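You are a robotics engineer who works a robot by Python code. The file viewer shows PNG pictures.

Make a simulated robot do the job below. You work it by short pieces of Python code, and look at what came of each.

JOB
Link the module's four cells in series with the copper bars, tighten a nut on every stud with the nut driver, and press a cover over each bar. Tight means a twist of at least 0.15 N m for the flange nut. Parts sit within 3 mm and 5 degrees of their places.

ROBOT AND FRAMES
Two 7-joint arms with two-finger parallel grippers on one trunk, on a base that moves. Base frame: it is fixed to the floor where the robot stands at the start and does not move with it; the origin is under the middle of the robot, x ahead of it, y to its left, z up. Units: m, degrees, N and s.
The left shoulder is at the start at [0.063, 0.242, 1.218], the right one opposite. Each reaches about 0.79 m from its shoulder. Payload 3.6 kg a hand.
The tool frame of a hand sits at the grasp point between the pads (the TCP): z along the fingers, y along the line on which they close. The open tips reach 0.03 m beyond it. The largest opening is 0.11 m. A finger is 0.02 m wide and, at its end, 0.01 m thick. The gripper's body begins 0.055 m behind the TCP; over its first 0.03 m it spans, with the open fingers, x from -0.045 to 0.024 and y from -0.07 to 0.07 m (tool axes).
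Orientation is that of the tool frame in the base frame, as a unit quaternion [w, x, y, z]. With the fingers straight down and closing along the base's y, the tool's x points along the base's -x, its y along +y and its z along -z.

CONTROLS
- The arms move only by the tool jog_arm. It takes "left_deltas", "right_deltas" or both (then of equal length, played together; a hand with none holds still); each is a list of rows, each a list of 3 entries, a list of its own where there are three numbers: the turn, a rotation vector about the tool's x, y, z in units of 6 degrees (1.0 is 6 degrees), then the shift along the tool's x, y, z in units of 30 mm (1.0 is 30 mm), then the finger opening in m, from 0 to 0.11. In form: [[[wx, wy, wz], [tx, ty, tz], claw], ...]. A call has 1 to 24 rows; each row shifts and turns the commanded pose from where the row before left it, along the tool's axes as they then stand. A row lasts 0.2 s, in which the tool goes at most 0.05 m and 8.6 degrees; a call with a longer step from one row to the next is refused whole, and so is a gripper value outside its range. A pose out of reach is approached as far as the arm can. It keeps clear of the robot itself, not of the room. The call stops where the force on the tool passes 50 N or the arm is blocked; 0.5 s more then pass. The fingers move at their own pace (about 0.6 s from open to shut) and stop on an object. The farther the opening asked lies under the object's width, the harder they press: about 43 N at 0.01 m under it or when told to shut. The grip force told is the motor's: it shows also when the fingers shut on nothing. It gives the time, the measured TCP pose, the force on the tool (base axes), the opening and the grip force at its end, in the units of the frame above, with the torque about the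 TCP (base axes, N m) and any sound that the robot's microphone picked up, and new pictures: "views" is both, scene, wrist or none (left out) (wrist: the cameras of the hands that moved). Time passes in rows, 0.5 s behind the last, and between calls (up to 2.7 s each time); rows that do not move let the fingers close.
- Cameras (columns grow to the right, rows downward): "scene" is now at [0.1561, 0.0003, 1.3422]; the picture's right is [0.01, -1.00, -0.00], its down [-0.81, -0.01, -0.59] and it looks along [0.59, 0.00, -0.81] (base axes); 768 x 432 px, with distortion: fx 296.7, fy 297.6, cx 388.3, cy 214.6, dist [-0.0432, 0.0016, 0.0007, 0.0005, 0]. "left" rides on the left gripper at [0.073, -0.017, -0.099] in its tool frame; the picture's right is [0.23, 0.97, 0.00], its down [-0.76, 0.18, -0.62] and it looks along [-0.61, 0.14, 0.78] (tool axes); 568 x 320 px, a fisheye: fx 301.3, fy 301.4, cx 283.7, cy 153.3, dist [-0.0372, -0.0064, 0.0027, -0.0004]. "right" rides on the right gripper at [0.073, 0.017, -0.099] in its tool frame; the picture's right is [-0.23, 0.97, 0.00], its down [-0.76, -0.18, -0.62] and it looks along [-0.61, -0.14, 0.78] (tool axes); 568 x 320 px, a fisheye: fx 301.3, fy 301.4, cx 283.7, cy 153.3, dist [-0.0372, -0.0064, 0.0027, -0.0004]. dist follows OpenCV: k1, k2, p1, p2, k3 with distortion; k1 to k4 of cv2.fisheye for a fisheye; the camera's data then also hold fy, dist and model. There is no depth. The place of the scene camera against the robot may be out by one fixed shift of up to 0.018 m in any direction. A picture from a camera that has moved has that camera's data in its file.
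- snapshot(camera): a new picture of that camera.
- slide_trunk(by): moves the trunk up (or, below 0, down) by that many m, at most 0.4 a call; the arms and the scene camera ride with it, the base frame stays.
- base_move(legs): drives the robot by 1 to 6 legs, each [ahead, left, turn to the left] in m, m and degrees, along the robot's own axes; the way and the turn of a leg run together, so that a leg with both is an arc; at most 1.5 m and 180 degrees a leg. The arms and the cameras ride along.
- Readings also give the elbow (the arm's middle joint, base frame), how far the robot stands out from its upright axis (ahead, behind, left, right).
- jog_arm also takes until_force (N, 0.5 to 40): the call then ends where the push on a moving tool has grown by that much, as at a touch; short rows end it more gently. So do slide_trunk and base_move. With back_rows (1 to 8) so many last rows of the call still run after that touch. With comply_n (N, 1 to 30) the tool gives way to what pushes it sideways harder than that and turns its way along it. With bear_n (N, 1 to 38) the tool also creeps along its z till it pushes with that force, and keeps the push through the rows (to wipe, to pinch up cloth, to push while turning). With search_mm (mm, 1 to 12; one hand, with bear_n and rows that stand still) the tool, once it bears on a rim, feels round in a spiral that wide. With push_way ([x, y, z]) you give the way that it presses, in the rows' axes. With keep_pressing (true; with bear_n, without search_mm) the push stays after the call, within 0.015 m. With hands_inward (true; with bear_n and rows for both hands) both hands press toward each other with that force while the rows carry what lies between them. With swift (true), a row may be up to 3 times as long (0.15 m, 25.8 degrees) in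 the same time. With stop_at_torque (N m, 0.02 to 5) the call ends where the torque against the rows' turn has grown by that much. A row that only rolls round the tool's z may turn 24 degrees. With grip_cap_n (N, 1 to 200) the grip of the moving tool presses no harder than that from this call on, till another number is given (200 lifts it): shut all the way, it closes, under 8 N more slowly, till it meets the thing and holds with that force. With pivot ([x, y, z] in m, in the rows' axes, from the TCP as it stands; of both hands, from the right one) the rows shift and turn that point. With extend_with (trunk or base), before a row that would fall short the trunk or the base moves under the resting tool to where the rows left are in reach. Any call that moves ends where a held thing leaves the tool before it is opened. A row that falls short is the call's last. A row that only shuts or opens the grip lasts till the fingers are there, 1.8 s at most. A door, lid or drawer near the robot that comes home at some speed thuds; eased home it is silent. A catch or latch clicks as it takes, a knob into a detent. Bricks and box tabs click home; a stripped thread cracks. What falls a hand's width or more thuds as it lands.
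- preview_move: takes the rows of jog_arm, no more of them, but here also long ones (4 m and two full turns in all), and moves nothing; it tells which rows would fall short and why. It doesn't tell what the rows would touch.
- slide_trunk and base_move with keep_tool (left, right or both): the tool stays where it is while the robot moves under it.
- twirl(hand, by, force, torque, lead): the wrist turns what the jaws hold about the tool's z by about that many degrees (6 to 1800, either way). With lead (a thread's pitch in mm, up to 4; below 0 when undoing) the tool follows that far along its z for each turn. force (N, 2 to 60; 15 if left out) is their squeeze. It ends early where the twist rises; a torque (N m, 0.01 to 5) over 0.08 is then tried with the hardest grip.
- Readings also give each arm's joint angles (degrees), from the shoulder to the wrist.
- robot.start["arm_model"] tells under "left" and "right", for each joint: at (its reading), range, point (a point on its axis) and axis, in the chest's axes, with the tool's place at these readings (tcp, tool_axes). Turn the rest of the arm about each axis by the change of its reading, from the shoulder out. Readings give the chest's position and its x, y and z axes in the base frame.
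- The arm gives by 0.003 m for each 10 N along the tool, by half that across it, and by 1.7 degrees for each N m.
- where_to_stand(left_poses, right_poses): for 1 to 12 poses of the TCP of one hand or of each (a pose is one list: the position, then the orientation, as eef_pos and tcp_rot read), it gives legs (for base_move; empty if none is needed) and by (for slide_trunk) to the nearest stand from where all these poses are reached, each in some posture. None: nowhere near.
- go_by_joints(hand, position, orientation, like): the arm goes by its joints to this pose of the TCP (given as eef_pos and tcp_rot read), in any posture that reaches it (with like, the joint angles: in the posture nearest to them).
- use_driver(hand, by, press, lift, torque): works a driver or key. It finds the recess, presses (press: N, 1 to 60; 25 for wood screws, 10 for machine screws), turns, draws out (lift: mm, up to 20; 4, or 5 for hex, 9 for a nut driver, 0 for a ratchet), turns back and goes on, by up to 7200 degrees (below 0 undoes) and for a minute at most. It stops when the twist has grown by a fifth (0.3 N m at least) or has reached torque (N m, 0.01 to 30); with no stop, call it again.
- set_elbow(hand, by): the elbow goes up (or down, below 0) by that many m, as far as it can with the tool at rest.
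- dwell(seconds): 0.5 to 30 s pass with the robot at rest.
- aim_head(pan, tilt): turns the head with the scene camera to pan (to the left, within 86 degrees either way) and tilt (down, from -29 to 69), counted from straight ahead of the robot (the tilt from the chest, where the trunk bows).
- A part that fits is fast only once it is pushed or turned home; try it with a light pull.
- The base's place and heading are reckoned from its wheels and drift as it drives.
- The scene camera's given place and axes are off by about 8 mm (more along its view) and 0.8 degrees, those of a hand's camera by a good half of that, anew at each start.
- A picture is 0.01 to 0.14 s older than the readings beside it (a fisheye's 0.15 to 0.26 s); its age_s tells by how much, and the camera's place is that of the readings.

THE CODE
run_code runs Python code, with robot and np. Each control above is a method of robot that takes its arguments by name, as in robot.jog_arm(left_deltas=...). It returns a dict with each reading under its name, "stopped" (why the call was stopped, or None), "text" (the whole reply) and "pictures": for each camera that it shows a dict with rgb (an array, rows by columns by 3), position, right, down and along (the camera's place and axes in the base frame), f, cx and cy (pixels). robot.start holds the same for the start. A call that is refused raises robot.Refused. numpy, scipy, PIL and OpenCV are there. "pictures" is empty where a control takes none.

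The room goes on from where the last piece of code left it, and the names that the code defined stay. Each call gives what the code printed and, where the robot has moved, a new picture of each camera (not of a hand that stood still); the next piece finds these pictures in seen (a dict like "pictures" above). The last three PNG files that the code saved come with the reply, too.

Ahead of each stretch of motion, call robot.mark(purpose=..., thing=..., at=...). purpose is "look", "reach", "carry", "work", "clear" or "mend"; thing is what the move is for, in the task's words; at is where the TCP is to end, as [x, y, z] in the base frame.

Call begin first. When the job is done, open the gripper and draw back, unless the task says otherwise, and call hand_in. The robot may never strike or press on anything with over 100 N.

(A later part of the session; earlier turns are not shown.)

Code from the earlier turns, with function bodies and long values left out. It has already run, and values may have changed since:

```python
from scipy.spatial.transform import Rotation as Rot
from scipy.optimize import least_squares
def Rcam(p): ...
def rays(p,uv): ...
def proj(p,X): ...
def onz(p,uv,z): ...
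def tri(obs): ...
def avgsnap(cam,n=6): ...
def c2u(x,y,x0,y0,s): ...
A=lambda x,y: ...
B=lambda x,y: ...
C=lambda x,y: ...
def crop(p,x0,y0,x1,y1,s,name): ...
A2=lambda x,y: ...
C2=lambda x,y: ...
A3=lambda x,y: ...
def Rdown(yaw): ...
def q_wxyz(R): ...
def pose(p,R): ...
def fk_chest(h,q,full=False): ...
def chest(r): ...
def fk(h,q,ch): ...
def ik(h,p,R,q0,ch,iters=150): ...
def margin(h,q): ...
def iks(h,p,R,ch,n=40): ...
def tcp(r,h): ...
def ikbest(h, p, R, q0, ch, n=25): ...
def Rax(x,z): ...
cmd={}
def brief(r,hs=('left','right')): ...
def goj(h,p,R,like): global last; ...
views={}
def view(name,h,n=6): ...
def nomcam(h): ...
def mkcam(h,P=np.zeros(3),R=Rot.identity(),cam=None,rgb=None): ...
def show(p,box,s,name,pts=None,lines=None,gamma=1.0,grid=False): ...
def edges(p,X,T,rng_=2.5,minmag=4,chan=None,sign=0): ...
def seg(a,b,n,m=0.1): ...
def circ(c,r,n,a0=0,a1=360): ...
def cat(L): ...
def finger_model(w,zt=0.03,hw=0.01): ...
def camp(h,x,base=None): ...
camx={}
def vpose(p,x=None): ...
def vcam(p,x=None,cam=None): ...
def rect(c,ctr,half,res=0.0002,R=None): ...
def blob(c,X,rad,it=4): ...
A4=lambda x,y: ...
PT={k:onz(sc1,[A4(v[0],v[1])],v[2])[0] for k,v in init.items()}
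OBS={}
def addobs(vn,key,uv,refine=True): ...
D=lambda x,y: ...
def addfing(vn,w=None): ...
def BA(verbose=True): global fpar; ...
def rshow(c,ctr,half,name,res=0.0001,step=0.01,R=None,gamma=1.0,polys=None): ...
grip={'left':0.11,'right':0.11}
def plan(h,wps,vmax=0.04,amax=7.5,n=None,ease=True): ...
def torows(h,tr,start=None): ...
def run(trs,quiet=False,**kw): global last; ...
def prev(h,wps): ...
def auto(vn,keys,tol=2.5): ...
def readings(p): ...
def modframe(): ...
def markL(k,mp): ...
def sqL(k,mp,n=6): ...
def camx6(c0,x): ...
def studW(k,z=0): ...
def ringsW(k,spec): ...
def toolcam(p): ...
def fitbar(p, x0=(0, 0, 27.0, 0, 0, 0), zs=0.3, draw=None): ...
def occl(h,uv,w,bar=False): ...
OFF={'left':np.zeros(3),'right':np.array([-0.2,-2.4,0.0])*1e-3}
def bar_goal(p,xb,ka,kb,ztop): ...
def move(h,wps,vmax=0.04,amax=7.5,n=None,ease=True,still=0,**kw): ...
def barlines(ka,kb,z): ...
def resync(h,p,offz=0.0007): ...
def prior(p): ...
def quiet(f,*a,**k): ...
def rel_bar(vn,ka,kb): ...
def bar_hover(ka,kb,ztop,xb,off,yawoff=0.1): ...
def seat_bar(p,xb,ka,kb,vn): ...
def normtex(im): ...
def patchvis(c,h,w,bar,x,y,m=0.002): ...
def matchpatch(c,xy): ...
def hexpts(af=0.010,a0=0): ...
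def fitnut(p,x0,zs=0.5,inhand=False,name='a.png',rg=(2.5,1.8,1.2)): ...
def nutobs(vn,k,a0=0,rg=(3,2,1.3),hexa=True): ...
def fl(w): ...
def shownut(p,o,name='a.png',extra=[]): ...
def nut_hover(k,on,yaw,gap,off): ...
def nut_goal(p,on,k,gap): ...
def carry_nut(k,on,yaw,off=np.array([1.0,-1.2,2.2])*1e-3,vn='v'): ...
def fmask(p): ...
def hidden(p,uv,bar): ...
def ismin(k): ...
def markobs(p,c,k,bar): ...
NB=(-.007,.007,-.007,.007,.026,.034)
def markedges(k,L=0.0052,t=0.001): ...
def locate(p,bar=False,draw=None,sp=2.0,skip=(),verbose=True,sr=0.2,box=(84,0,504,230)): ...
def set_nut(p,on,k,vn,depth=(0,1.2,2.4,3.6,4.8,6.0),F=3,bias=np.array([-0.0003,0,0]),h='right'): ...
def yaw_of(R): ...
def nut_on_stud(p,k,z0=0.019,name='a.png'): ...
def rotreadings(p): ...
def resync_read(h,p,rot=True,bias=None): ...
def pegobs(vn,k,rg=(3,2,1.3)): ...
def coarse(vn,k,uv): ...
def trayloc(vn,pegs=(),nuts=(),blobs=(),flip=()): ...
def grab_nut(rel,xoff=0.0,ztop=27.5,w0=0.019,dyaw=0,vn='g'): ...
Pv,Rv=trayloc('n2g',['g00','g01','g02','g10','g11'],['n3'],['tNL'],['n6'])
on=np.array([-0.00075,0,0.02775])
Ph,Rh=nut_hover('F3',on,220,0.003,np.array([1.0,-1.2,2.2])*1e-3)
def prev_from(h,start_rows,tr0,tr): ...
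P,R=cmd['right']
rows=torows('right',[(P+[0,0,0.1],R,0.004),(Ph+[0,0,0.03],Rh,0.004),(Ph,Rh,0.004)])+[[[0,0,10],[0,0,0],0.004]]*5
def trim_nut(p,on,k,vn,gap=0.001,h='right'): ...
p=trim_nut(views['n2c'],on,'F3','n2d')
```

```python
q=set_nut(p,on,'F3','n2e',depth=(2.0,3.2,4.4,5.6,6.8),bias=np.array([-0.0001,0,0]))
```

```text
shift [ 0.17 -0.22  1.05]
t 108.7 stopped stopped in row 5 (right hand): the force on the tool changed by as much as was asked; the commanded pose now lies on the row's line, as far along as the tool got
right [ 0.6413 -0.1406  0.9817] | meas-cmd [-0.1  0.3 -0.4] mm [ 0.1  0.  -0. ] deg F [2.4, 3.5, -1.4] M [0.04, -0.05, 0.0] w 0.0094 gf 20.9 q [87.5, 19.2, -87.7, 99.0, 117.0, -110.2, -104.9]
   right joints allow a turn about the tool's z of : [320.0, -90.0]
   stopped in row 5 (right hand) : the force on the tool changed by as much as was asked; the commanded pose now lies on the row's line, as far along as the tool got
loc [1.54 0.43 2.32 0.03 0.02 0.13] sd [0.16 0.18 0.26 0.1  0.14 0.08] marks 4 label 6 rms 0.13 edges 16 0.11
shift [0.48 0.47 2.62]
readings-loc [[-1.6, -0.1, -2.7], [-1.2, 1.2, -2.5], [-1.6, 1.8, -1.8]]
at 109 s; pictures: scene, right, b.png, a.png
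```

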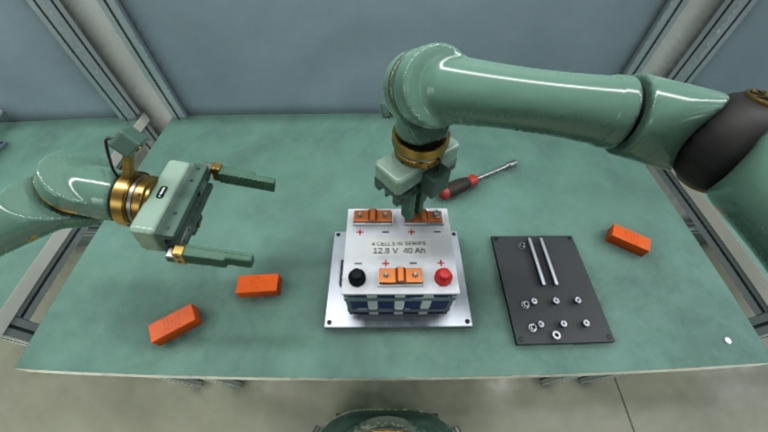

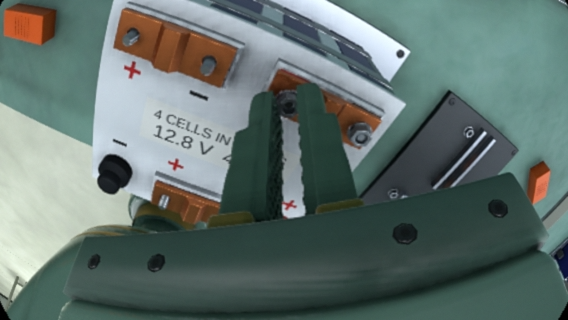

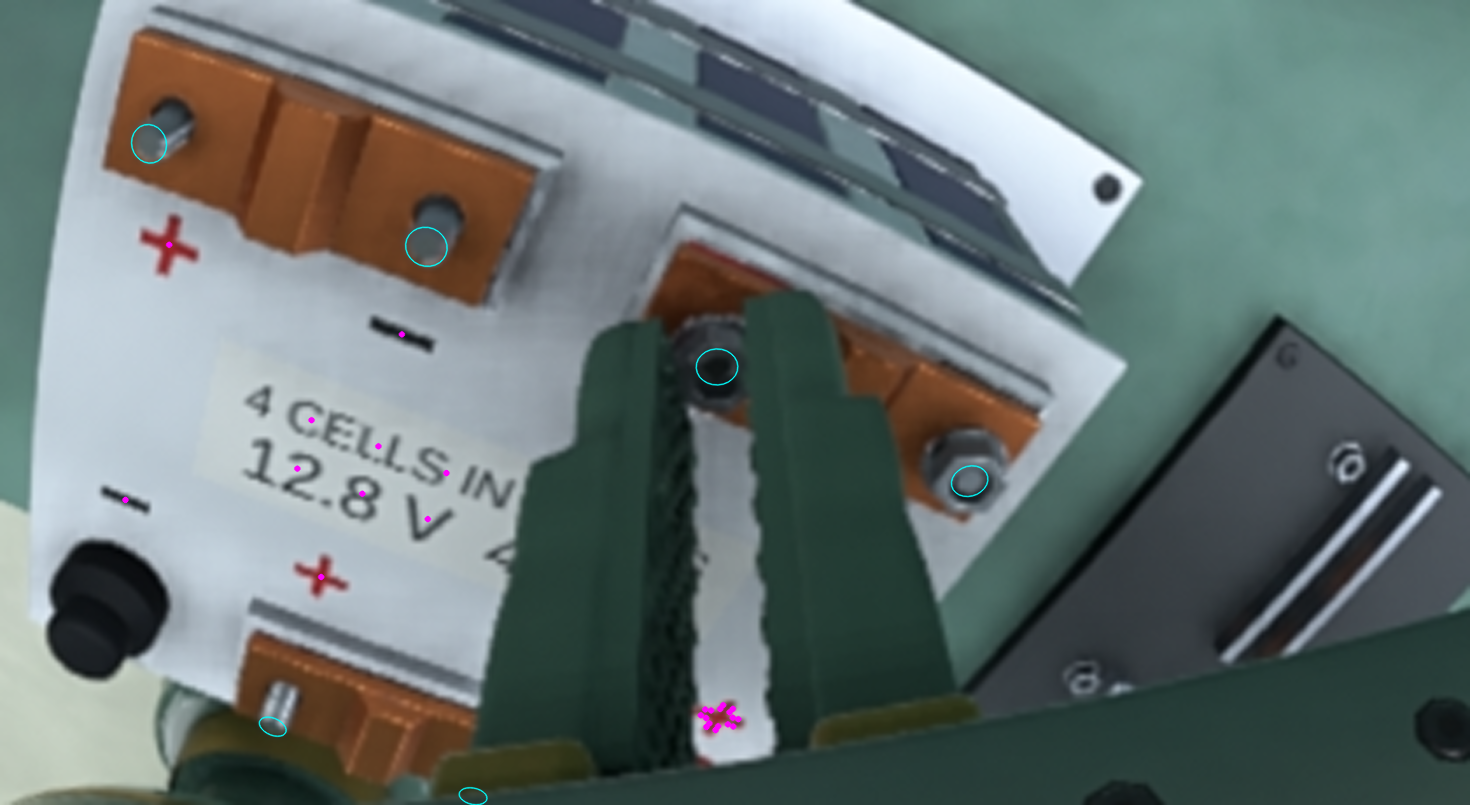

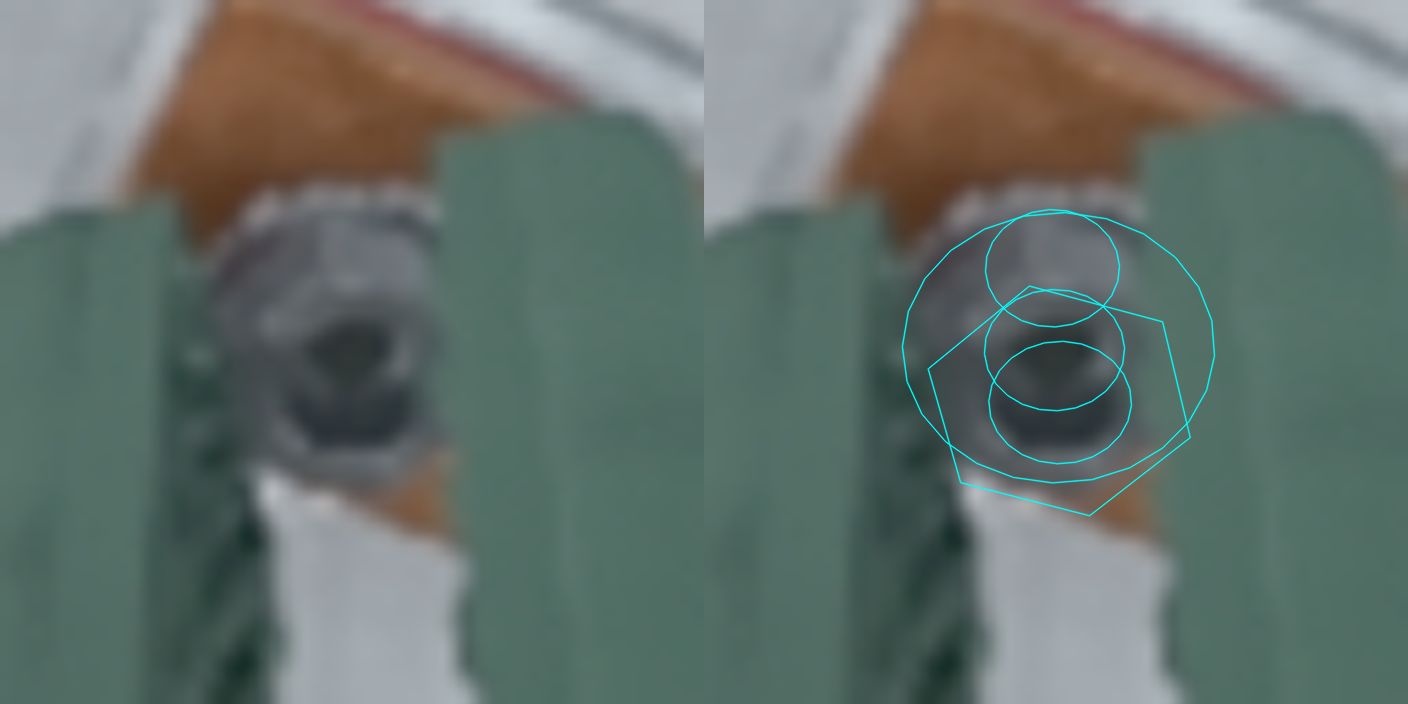

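```python
def stroke(h,deg,piv=(0,0),shift=np.zeros(3),step=20,lead=0.001,**kw):
    P,R=cmd[h];pv=np.array([piv[0],piv[1],0.]);C=P+R.apply(pv)
    v=[0.5]+[1]*int(np.ceil(deg/step-1))+[0.5];a=np.cumsum(v)/np.sum(v)*deg
    t=[]
    for i,x in enumerate(a):
        Q=R*Rot.from_euler('z',x,degrees=True);t.append((C+shift-Q.apply(pv)-[0,0,lead*x/360],Q,grip[h]))
    return t
robot.mark(purpose="work",thing="flange nut",at=list(cmd['right'][0]-[0,0,0.001]))
t=stroke('right',290,piv=(0.0004,0),shift=np.array([0.0003,0.0004,-0.0003]))
print(robot.preview_move(right_deltas=torows('right',t))['text'])
try:
    r=run({'right':t})
    p=view('n2f','right');locate(p,NB,'b.png',sp=3);nut_goal(p,on,'F3',0)
except robot.Refused as e: print('refused',e)
```

```text
every row is in reach
t 112.3 stopped None
right [ 0.6423 -0.1403  0.9821] | meas-cmd [ 0.2  0.3 -1.1] mm [-0.3  0.2 -0.3] deg F [-0.3, 3.3, 0.7] M [0.13, -0.02, 0.02] w 0.0094 gf 20.9 q [122.4, 5.8, -132.4, 98.2, 132.7, -59.8, 159.0]
   right joints allow a turn about the tool's z of : [30.0, -360.0]
loc [ 0.63  0.58  0.45 -0.02  0.03  1.64] sd [0.15 0.17 0.34 0.15 0.18 0.08] marks 3 label 8 rms 0.15 edges 18 0.13
shift [-0.2   0.28  3.43]
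at 112 s; pictures: scene, right, b.png
```

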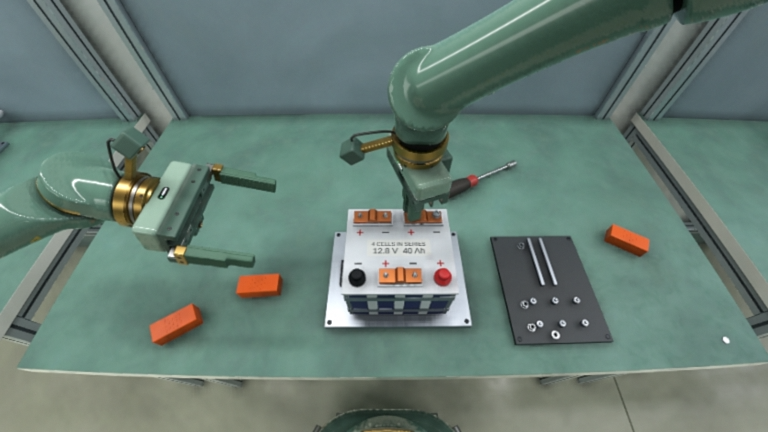

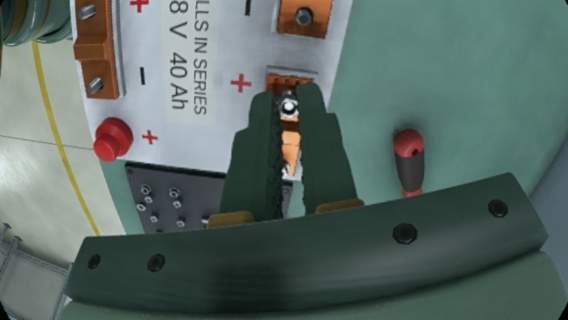

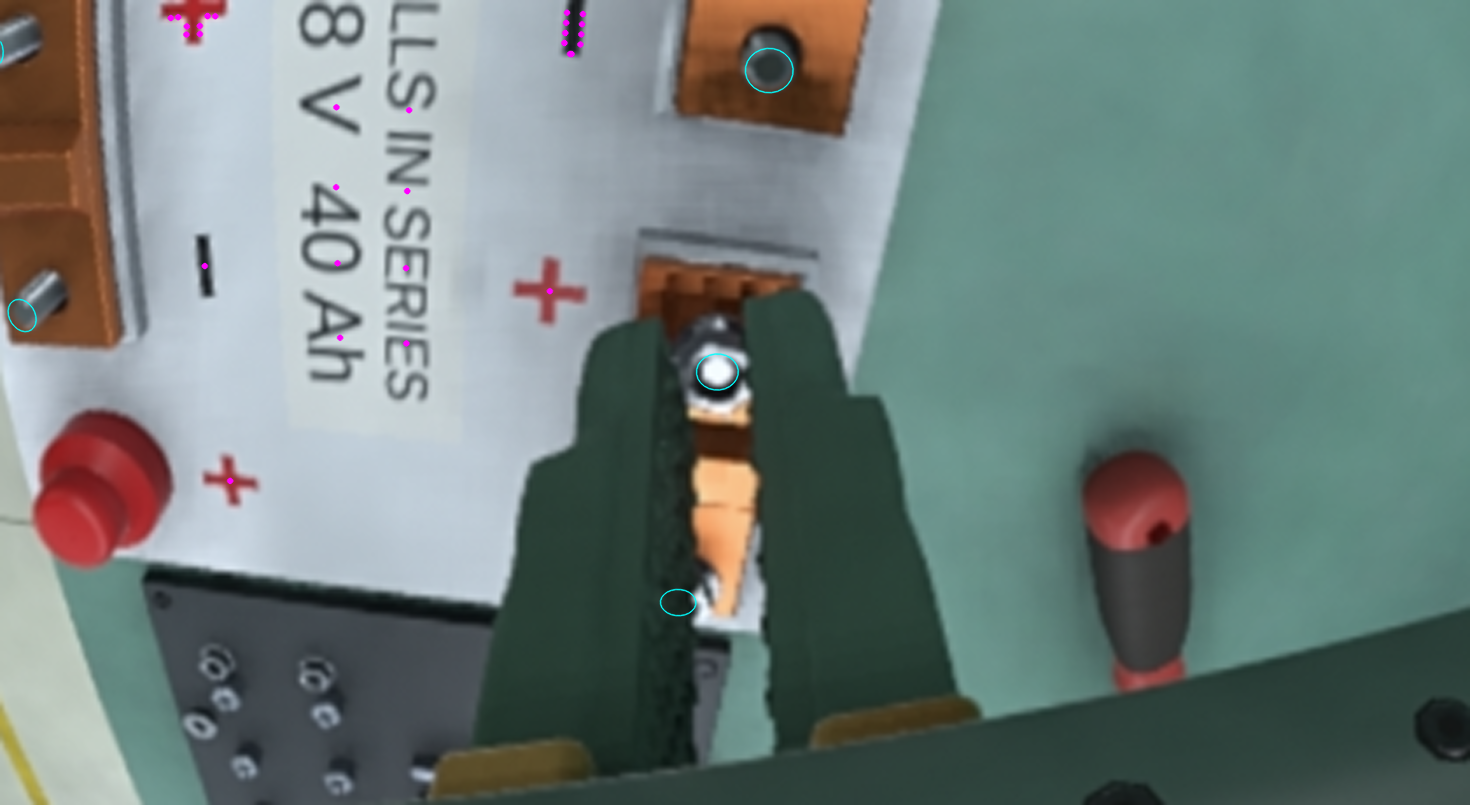

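```python
P,R=cmd['right'];N=PT['n5']
print(((readings(views['n2f'])-P).mean(0)*1e3).round(1))
robot.mark(purpose="clear",thing="flange nut",at=list(P+[0,0,0.028]))
wps=[(P+[0,0,0.022],Rdown(-55)),([0.645,-0.25,1.005],Rdown(0)),([0.65,-0.355,0.94],Rdown(65)),(N+[0,0.001,0.043],Rdown(90),0.019)]
run({'right':[(P,R,0.019)]},quiet=True)
prev('right',wps)
robot.mark(purpose="reach",thing="flange nut",at=list(N+[0,0,0.027]))
move('right',wps,amax=8.3,still=2)
p=view('n5a','right');show(p,(84,0,568,230),3,'b.png');
Pv,Rv=vpose(p);o=Rv.inv().apply(N-Pv)
xn=fitnut(p,(o[0]*1e3,o[1]*1e3,o[2]*1e3,30),rg=(4,2.5,1.8,1.2))
```

```text
[-0.   0.8 -1.5]
every row is in reach
t 117.7 stopped None
right [ 0.6507 -0.3705  0.8744] | meas-cmd [-1.  -1.3 -2.9] mm [-0.2  0.6  0.2] deg F [-0.6, -0.2, -0.3] M [0.01, 0.0, -0.01] w 0.0191 gf 0.1 q [91.4, 49.5, -112.7, 101.5, 102.7, -77.0, -13.8]
   left_mean force : [0.45, -0.18, -0.41]
   right_mean force : [0.23, -0.26, -0.46]
   right joints allow a turn about the tool's z of : [190.0, -160.0]
nut [-0.66 -1.09 43.37 29.33  3.32] n 48 rms 0.44
at 118 s; pictures: scene, right, b.png, a.png
```

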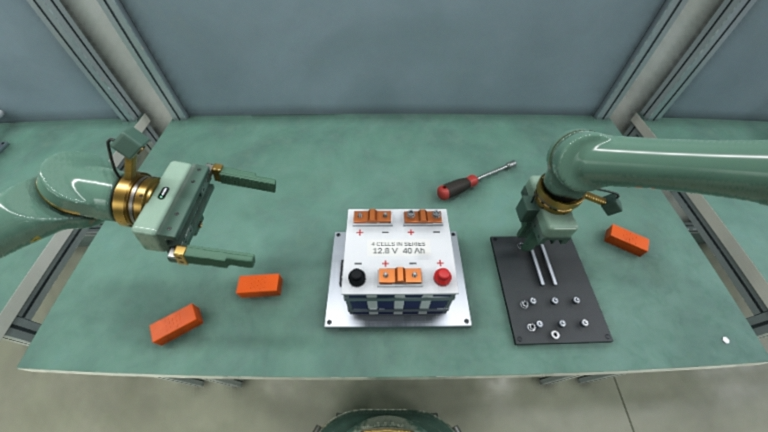

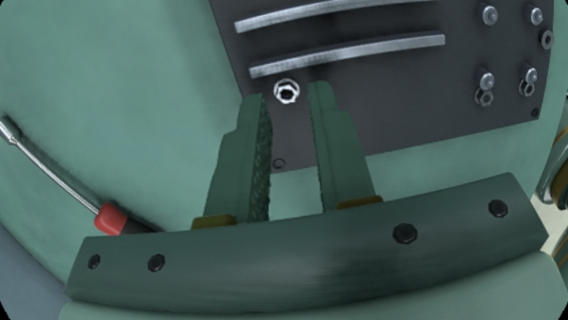

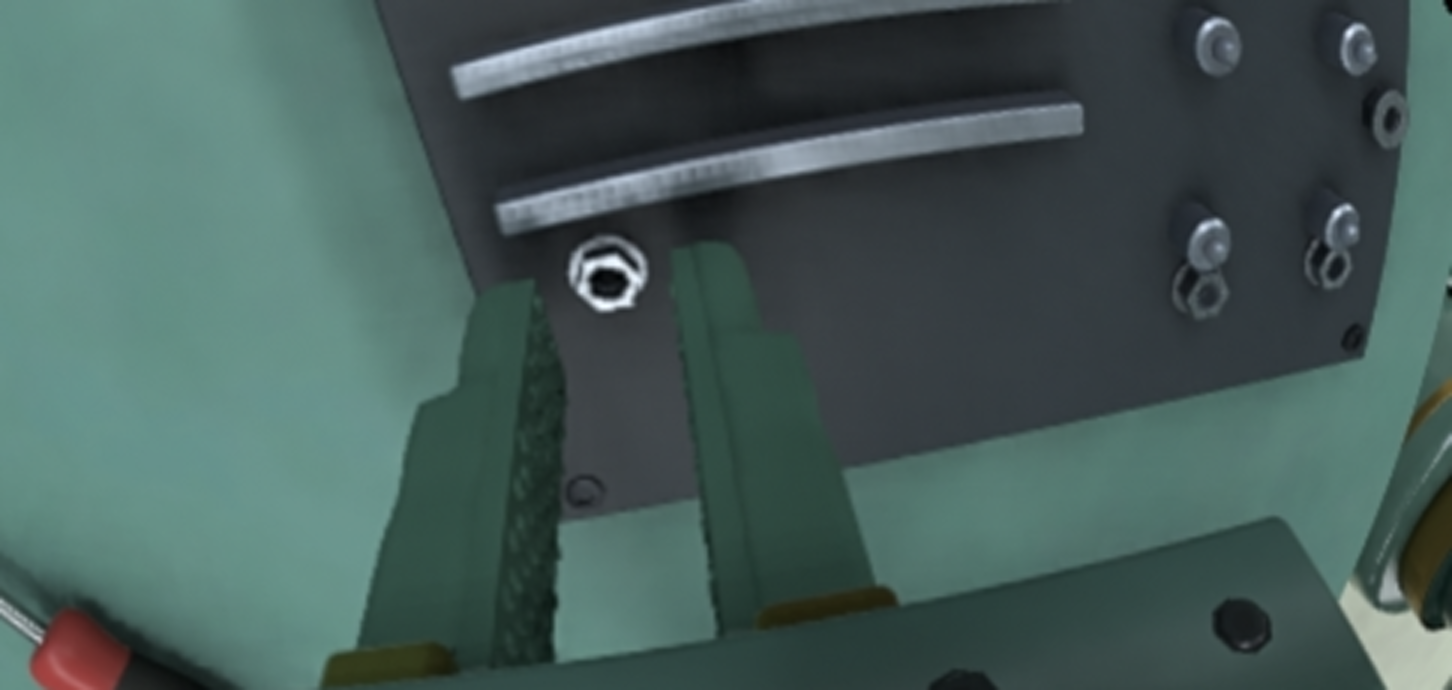

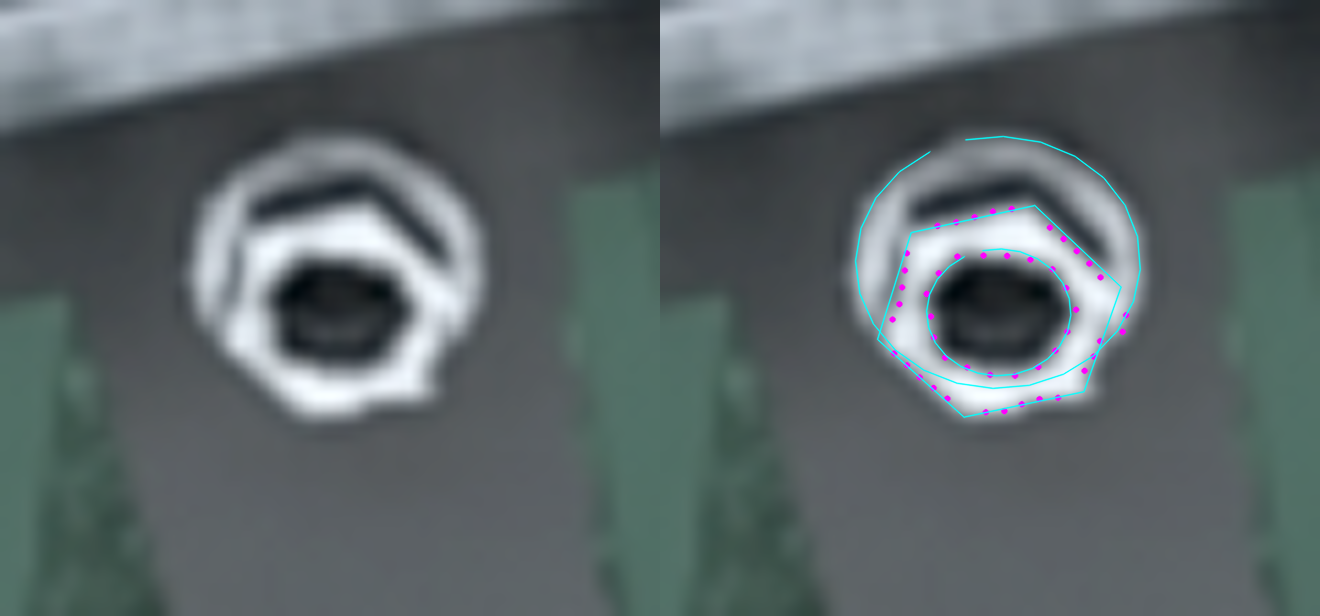

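```python
p=views['n5a'];coarse('n5a','n5',proj(toolcam(p),xn[:3]*1e-3)[0])
Pv,Rv=trayloc('n5a',['g00','g01','g10','g11'],['n5','n3'],['tNL']);o=Rv.inv().apply(PT['n5']-Pv);print(o*1e3,(readings(p)-p['cmd'][0]).mean(0)*1e3,[(R*p['cmd'][1].inv()).as_rotvec(degrees=True).round(2) for R in rotreadings(p)])
quiet(BA,False);Pv,Rv=vpose(p);print(p['x'],Rv.inv().apply(PT['n5']-Pv)*1e3,PT['n5'],camx['right'])
```

```text
coarse [-1.0534 -1.4778  0.      0.      0.      0.    ]
n5a [-0.84 -1.17 -0.56 -0.03  0.09 -0.17] sd [0.16 0.23 0.31 0.15 0.13 0.07] ['tNL', 'n3', 'n5', 'g00', 'g01', 'g10', 'g11'] res [ 0.   0.2 -0.4  0.   0.1 -0.  -0.1  0.2  0.1 -0.1 -0.1 -0.2  0.2 -0.1]
[-0.1934 -0.9057 42.4356] [-1.3707 -0.7898 -2.0626] [array([-0.24,  0.57,  0.16]), array([-0.32,  0.51,  0.18]), array([-0.25,  0.54,  0.06])]
[-0.6578 -0.9602 -0.4927  0.0161  0.1218 -0.1219] [-0.2203 -0.9272 42.5207] [ 0.6519 -0.3699  0.8343] [-4.3172 -3.2003  6.1126  0.051  -0.2067  0.0111]
at 118 s; pictures: none, as the robot has not moved
```

```python
p=grab_nut([-0.3,-0.9,42.7],xoff=-0.3,vn='n5g');p['x']=views['n5a']['x'].copy()
Pv,Rv=trayloc('n5g',['g00','g01','g10','g11'],['n3'],['tNL']);on=Rv.inv().apply(PT['n5']-Pv);print(on*1e3);shownut(p,on*[1,0,1])
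```

```text
t 119.4 stopped None
right [ 0.6526 -0.3699  0.8596] | meas-cmd [-0.  -0.7 -2.5] mm [-0.2  0.6  0. ] deg F [-0.2, 0.3, 0.2] M [-0.02, 0.01, -0.02] w 0.0103 gf 24.5 q [89.3, 48.6, -112.7, 99.8, 100.9, -75.2, -14.6]
   left_mean force : [0.04, -0.3, -0.14]
   right_mean force : [-0.12, -0.28, 0.16]
   right joints allow a turn about the tool's z of : [190.0, -160.0]
n5g [-0.73 -1.38 -0.28  0.01  0.1  -0.02] sd [0.27 0.29 0.5  0.14 0.14 0.1 ] ['tNL', 'n3', 'g00', 'g01', 'g10', 'g11'] res [ 0.1  0.2 -0.  -0.2 -0.   0.1  0.  -0.  -0.  -0.2  0.   0.1]
[-0.6496 -0.0587 27.54  ]
at 119 s; pictures: scene, right, a.png
```

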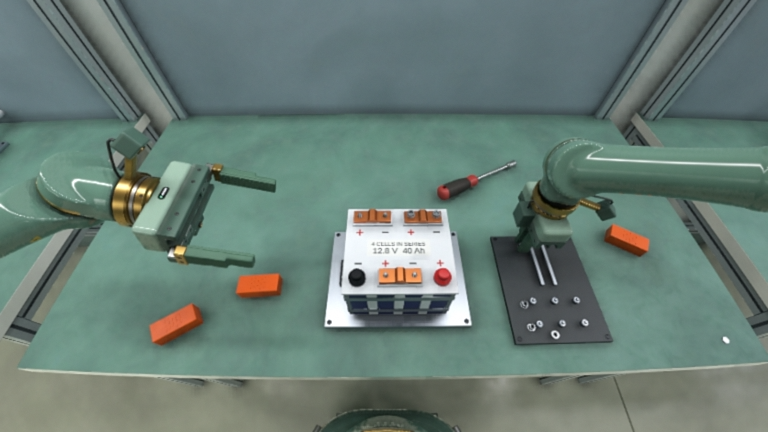

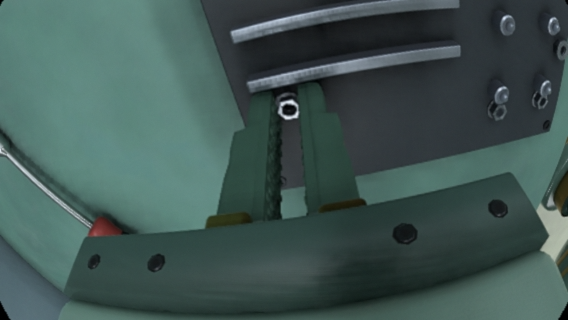

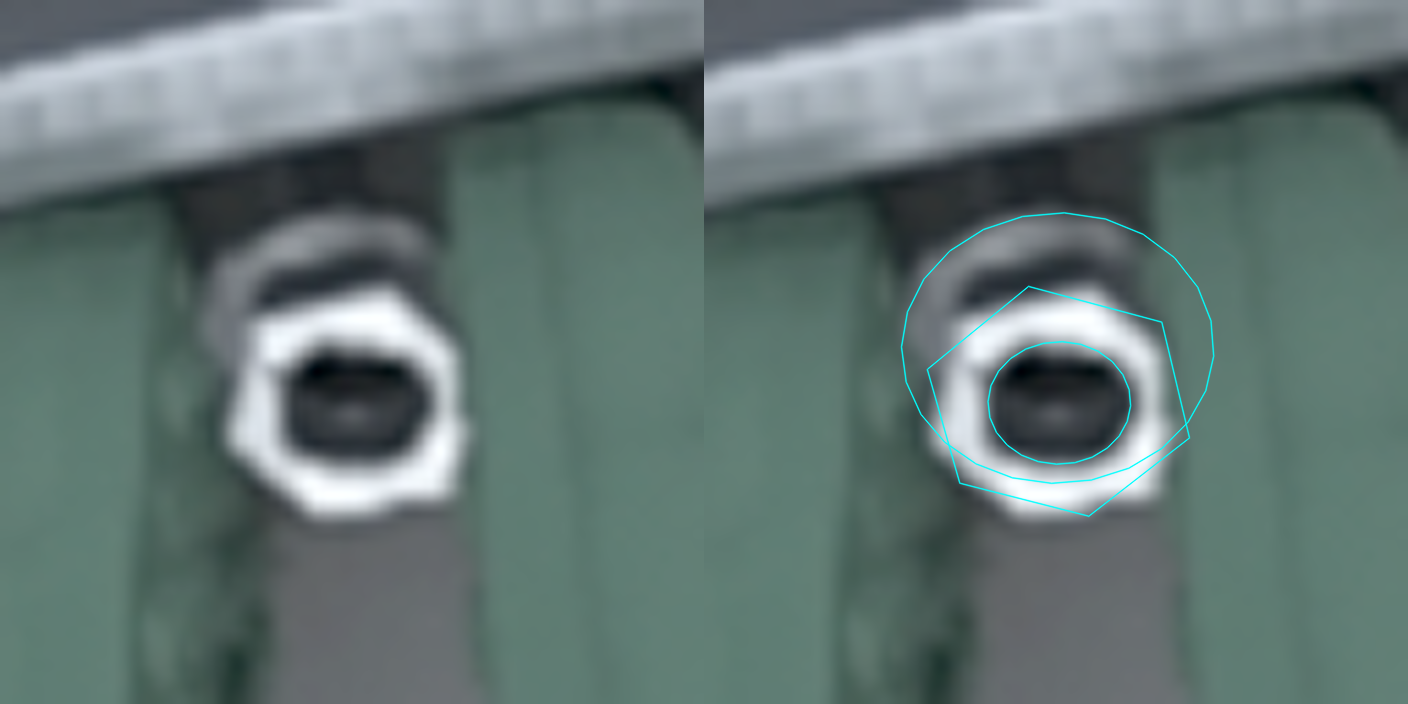

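```python
def carry_nut(k,on,yaw,off,vn='v',gap=0.003):
    P,R=cmd['right'];Ph,Rh=nut_hover(k,on,yaw,gap,off);y0=yaw_of(R)%360
    robot.mark(purpose="carry",thing="flange nut",at=list(Ph-[0,0,0.005]))
    a=np.array([P[0]+0.15*(Ph[0]-P[0]),P[1]+0.12*(Ph[1]-P[1]),0.965]);b=np.array([P[0]+0.7*(Ph[0]-P[0]),min(-0.24,Ph[1]-0.06),1.015])
    Y=lambda f:Rdown(y0+f*(yaw-y0))
    move('right',[(P+[0,0,0.025],R),(a,Y(0.25)),(b,Y(0.6)),(Ph+[0,-0.008,0.018],Y(0.97)),(Ph,Rh)],amax=8.2,still=2)
    p=view(vn,'right');OFF['right']=off.copy();locate(p,nbox(on),'b.png');nut_goal(p,on,k,gap)
    Pl,Rl=p['loc'];st=[proj(toolcam(p),Rl.inv().apply(L-Pl)) for L in ringsW(k,[(0.0185,0.003),(0.011,0.003)])]
    shownut(p,on,'a.png',st);return p
def nbox(on): return (on[0]-.007,on[0]+.007,-.007,.007,.026,.034)
on=np.array([-0.00065,0,0.02755])
p=carry_nut('F2',on,200,np.array([1.6,0.3,0.3])*1e-3,vn='n5c')
```

```text
t 123.2 stopped None
right [ 0.6422 -0.0993  0.9861] | meas-cmd [ 0.8 -0.8 -3.5] mm [-0.1  0.3  0. ] deg F [-0.1, -0.1, -0.8] M [0.02, 0.01, -0.03] w 0.0103 gf 24.3 q [93.2, 11.6, -94.5, 92.6, 118.9, -102.7, -86.8]
   left_mean force : [-0.16, 0.27, -0.04]
   right_mean force : [0.36, 0.45, -0.24]
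   right joints allow a turn about the tool's z of : [300.0, -110.0]
loc [ 1.12 -0.81 -0.73 -0.22  0.3   0.18] sd [0.17 0.22 0.23 0.13 0.16 0.1 ] marks 2 label 0 rms 0.02 edges 39 0.15
shift [0.65 1.24 1.03]
at 123 s; pictures: scene, right, b.png, a.png
```

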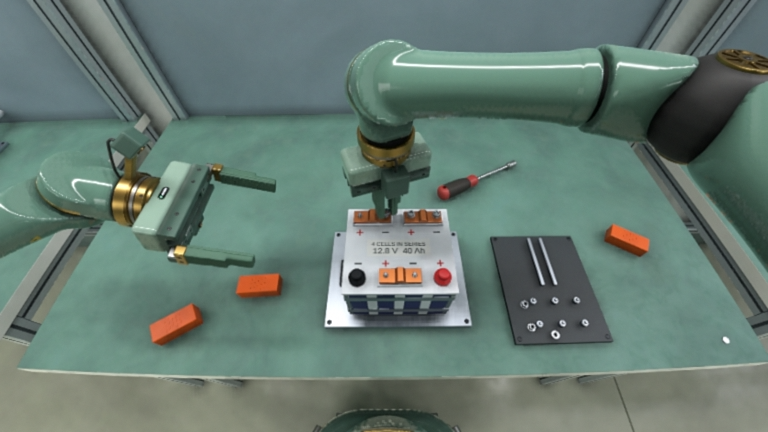

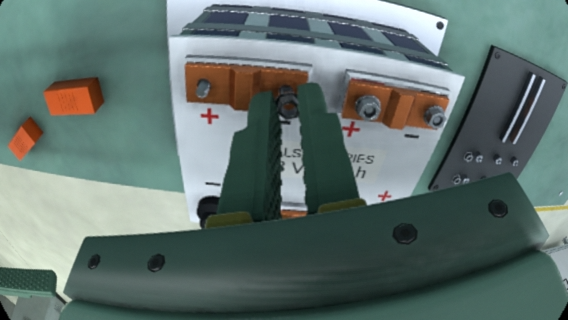

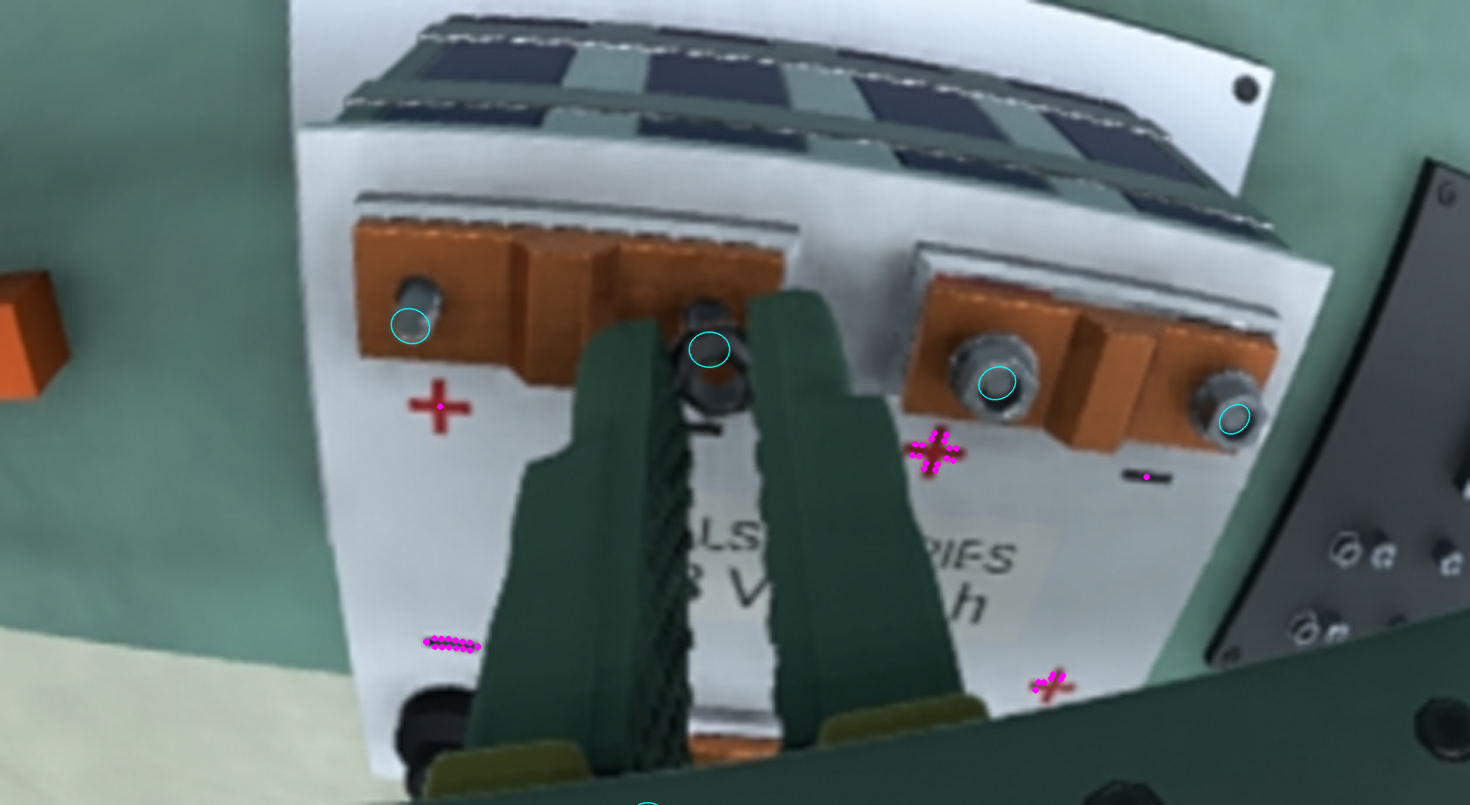

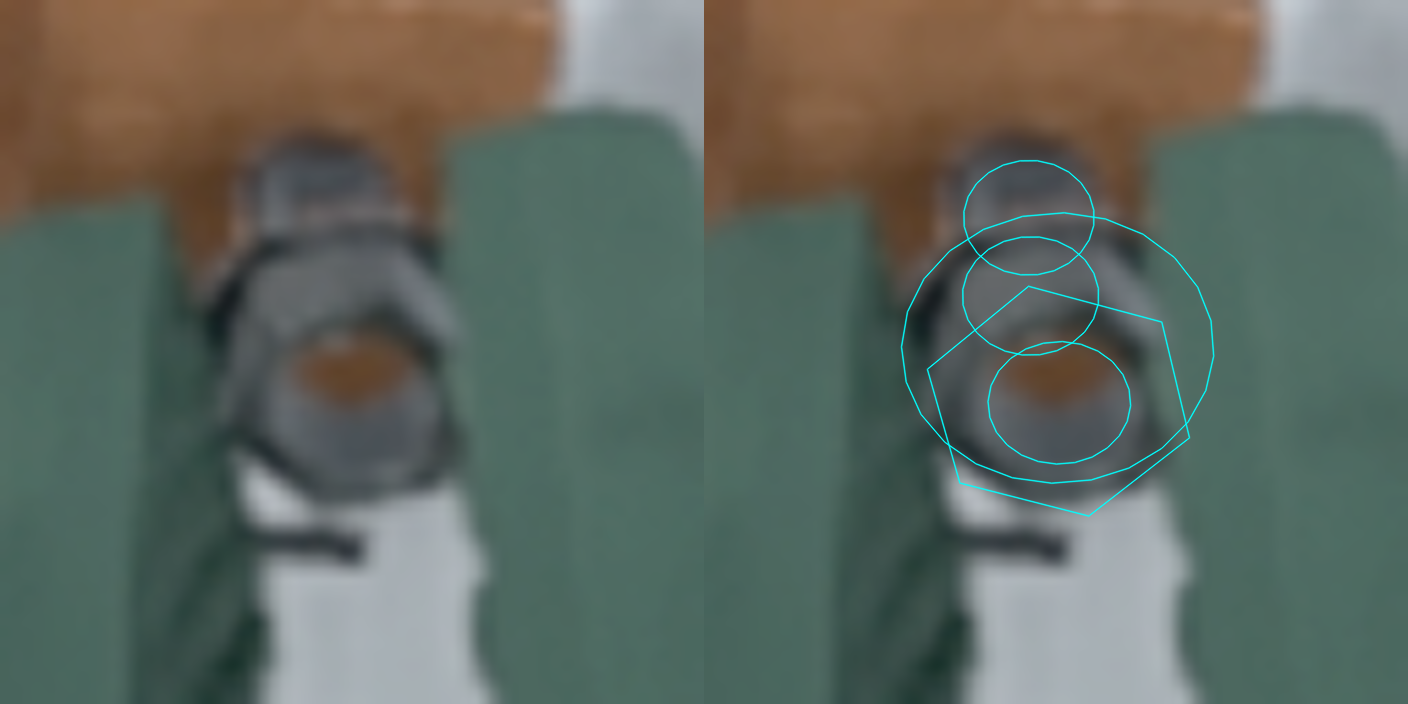

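```python
def set_nut(p,on,k,vn,depth=(0.4,1.2,2.4,3.6,4.8,6.0),F=3,bias=np.array([0.,0,0]),h='right'):
    G=nut_goal(p,on,k,0.002)+bias;R=cmd[h][1];offz=OFF[h][2]
    r=run({h:[(G-[0,0,d*1e-3],R,grip[h]) for d in depth]},until_force=F)
    q=view(vn,h);locate(q,nbox(on),'b.png',sp=4);nut_goal(q,on,k,0.0)
    Pl,Rl=q['loc'];st=[proj(toolcam(q),Rl.inv().apply(L-Pl)) for L in ringsW(k,[(0.0185,0.003),(0.011,0.003)])]
    shownut(q,on,'a.png',st)
    if r['stopped']: resync(h,q,0.0007)
    print('readings-loc',((readings(q)-q['loc'][0])*1e3).round(1).tolist())
    return q
q=set_nut(p,on,'F2','n5d')
```

```text
shift [0.65 1.24 0.03]
t 125.0 stopped stopped in row 6 (right hand): the force on the tool changed by as much as was asked; the commanded pose now lies on the row's line, as far along as the tool got
right [ 0.6419 -0.0976  0.9809] | meas-cmd [-0.2 -0.3 -2.7] mm [-0.1  0.5 -0.1] deg F [-1.4, -0.7, 0.6] M [-0.03, 0.03, -0.01] w 0.0103 gf 24.5 q [92.6, 11.2, -94.6, 91.9, 118.3, -102.5, -87.1]
   right joints allow a turn about the tool's z of : [300.0, -110.0]
   stopped in row 6 (right hand) : the force on the tool changed by as much as was asked; the commanded pose now lies on the row's line, as far along as the tool got
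loc [ 0.95 -0.81  0.63 -0.08  0.23  0.12] sd [0.17 0.22 0.23 0.15 0.17 0.11] marks 2 label 0 rms 0.04 edges 37 0.19
shift [ 0.14 -0.08  2.64]
readings-loc [[-1.1, 0.5, -3.3], [-1.3, 2.3, -2.5], [-1.8, 0.3, -1.4]]
at 125 s; pictures: scene, right, b.png, a.png
```

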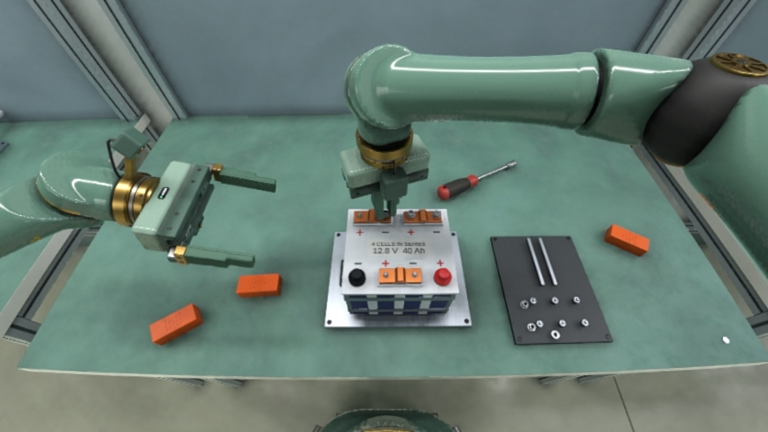

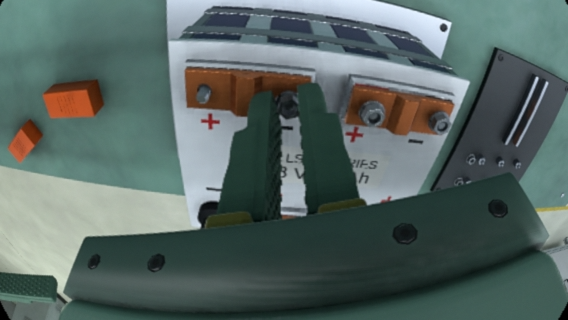

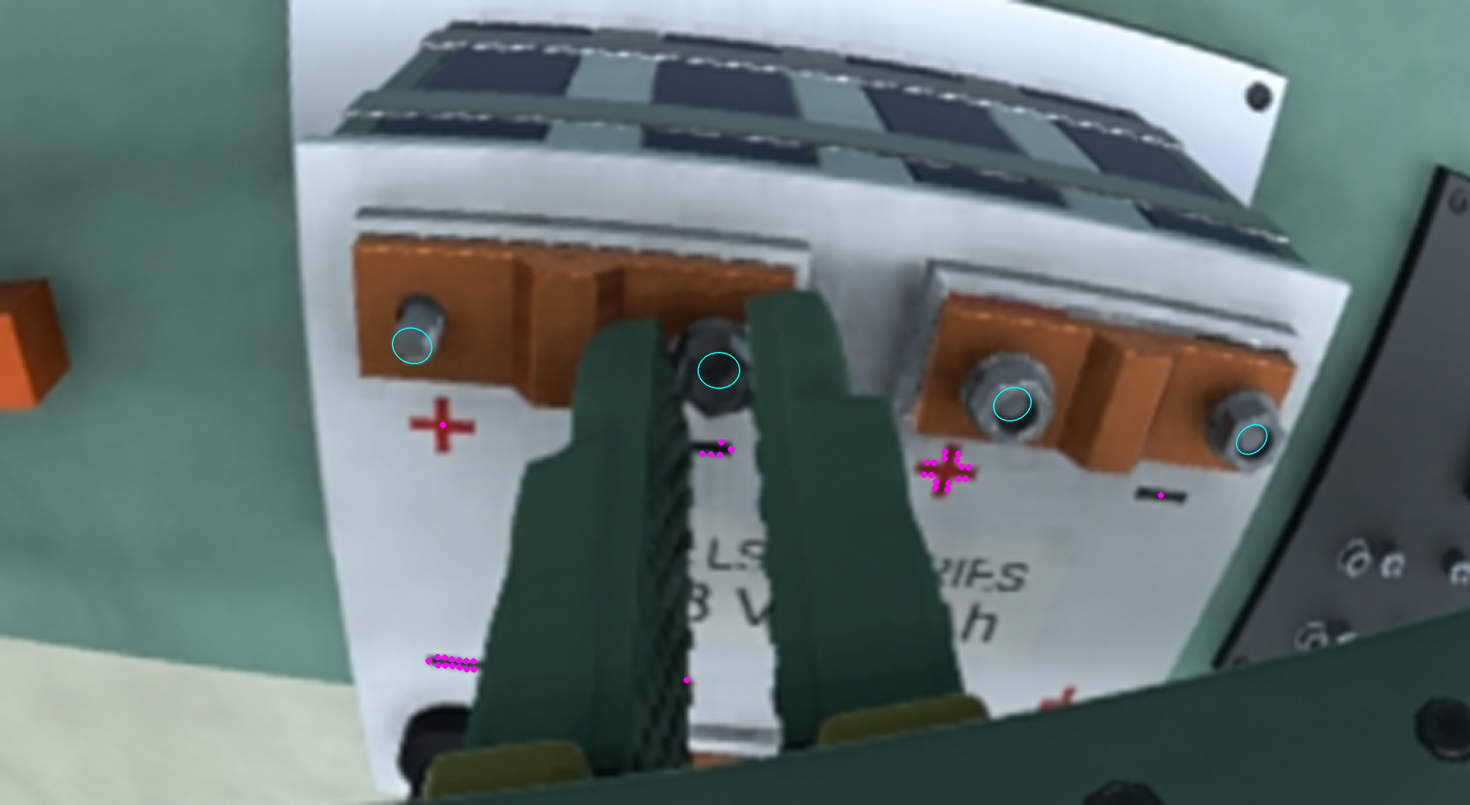

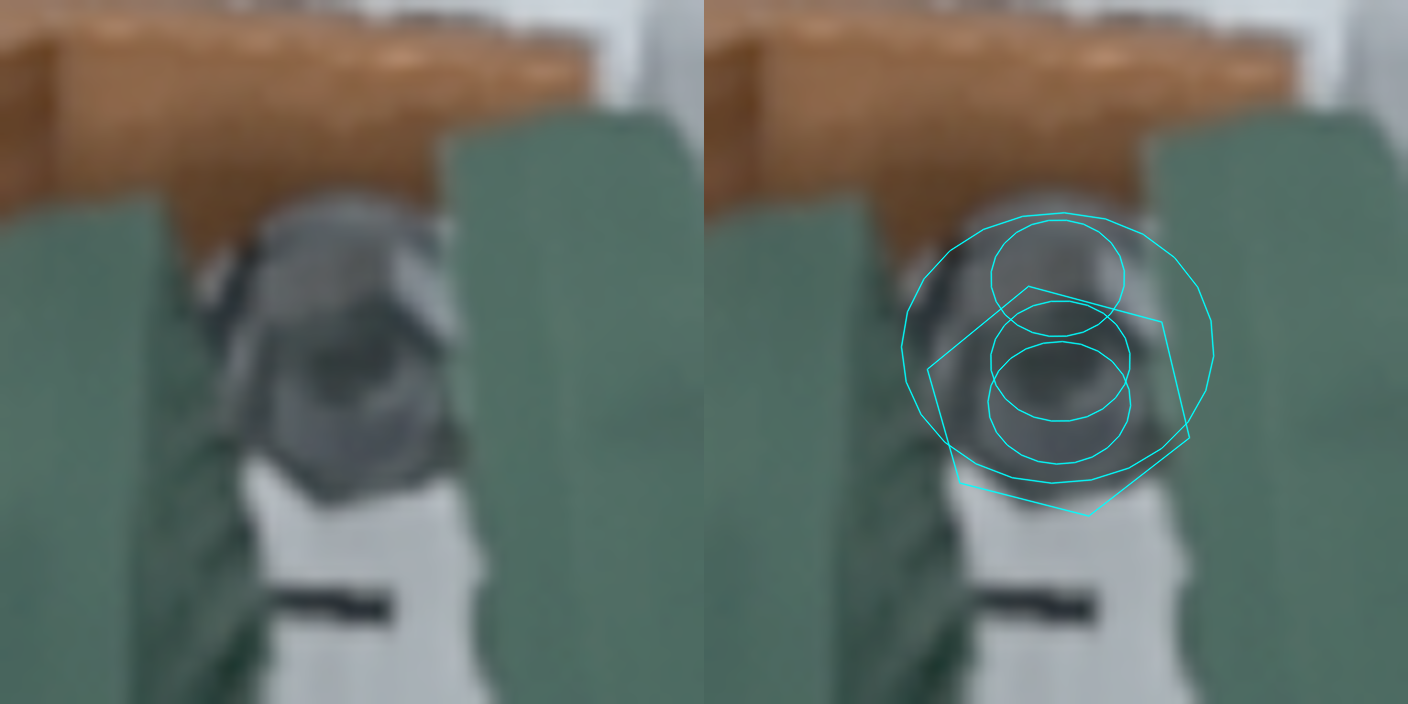

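```python
def start_nut(k,on,deg,vn,h='right',ex=0.0007,shift=np.array([0,0,-0.0003])):
    robot.mark(purpose="work",thing="flange nut",at=list(cmd[h][0]-[0,0,0.001]))
    t=stroke(h,deg,piv=(on[0]+ex,on[1]),shift=shift)
    r=run({h:t})
    p=view(vn,h);locate(p,nbox(on),'b.png',sp=3,sr=0.6);nut_goal(p,on,k,0)
    Pl,Rl=p['loc'];st=[proj(toolcam(p),Rl.inv().apply(L-Pl)) for L in ringsW(k,[(0.0185,0.003),(0.011,0.003)])]
    shownut(p,on,'a.png',st);return p
p=start_nut('F2',on,240,'n5e')
```

```text
t 128.1 stopped None
right [ 0.6421 -0.0979  0.9816] | meas-cmd [-0.1 -0.6 -0.9] mm [-0.   0.3  0. ] deg F [-2.3, -1.7, 1.3] M [-0.02, 0.06, 0.03] w 0.0103 gf 25.0 q [118.9, 1.5, -126.8, 92.4, 133.5, -65.4, 133.2]
   right joints allow a turn about the tool's z of : [60.0, -350.0]
loc [-0.17 -0.57  0.45 -0.18  0.21  1.92] sd [0.16 0.12 0.33 0.15 0.17 0.05] marks 5 label 11 rms 0.16 edges 12 0.2
shift [ 0.03 -0.06  3.86]
at 128 s; pictures: scene, right, b.png, a.png
```

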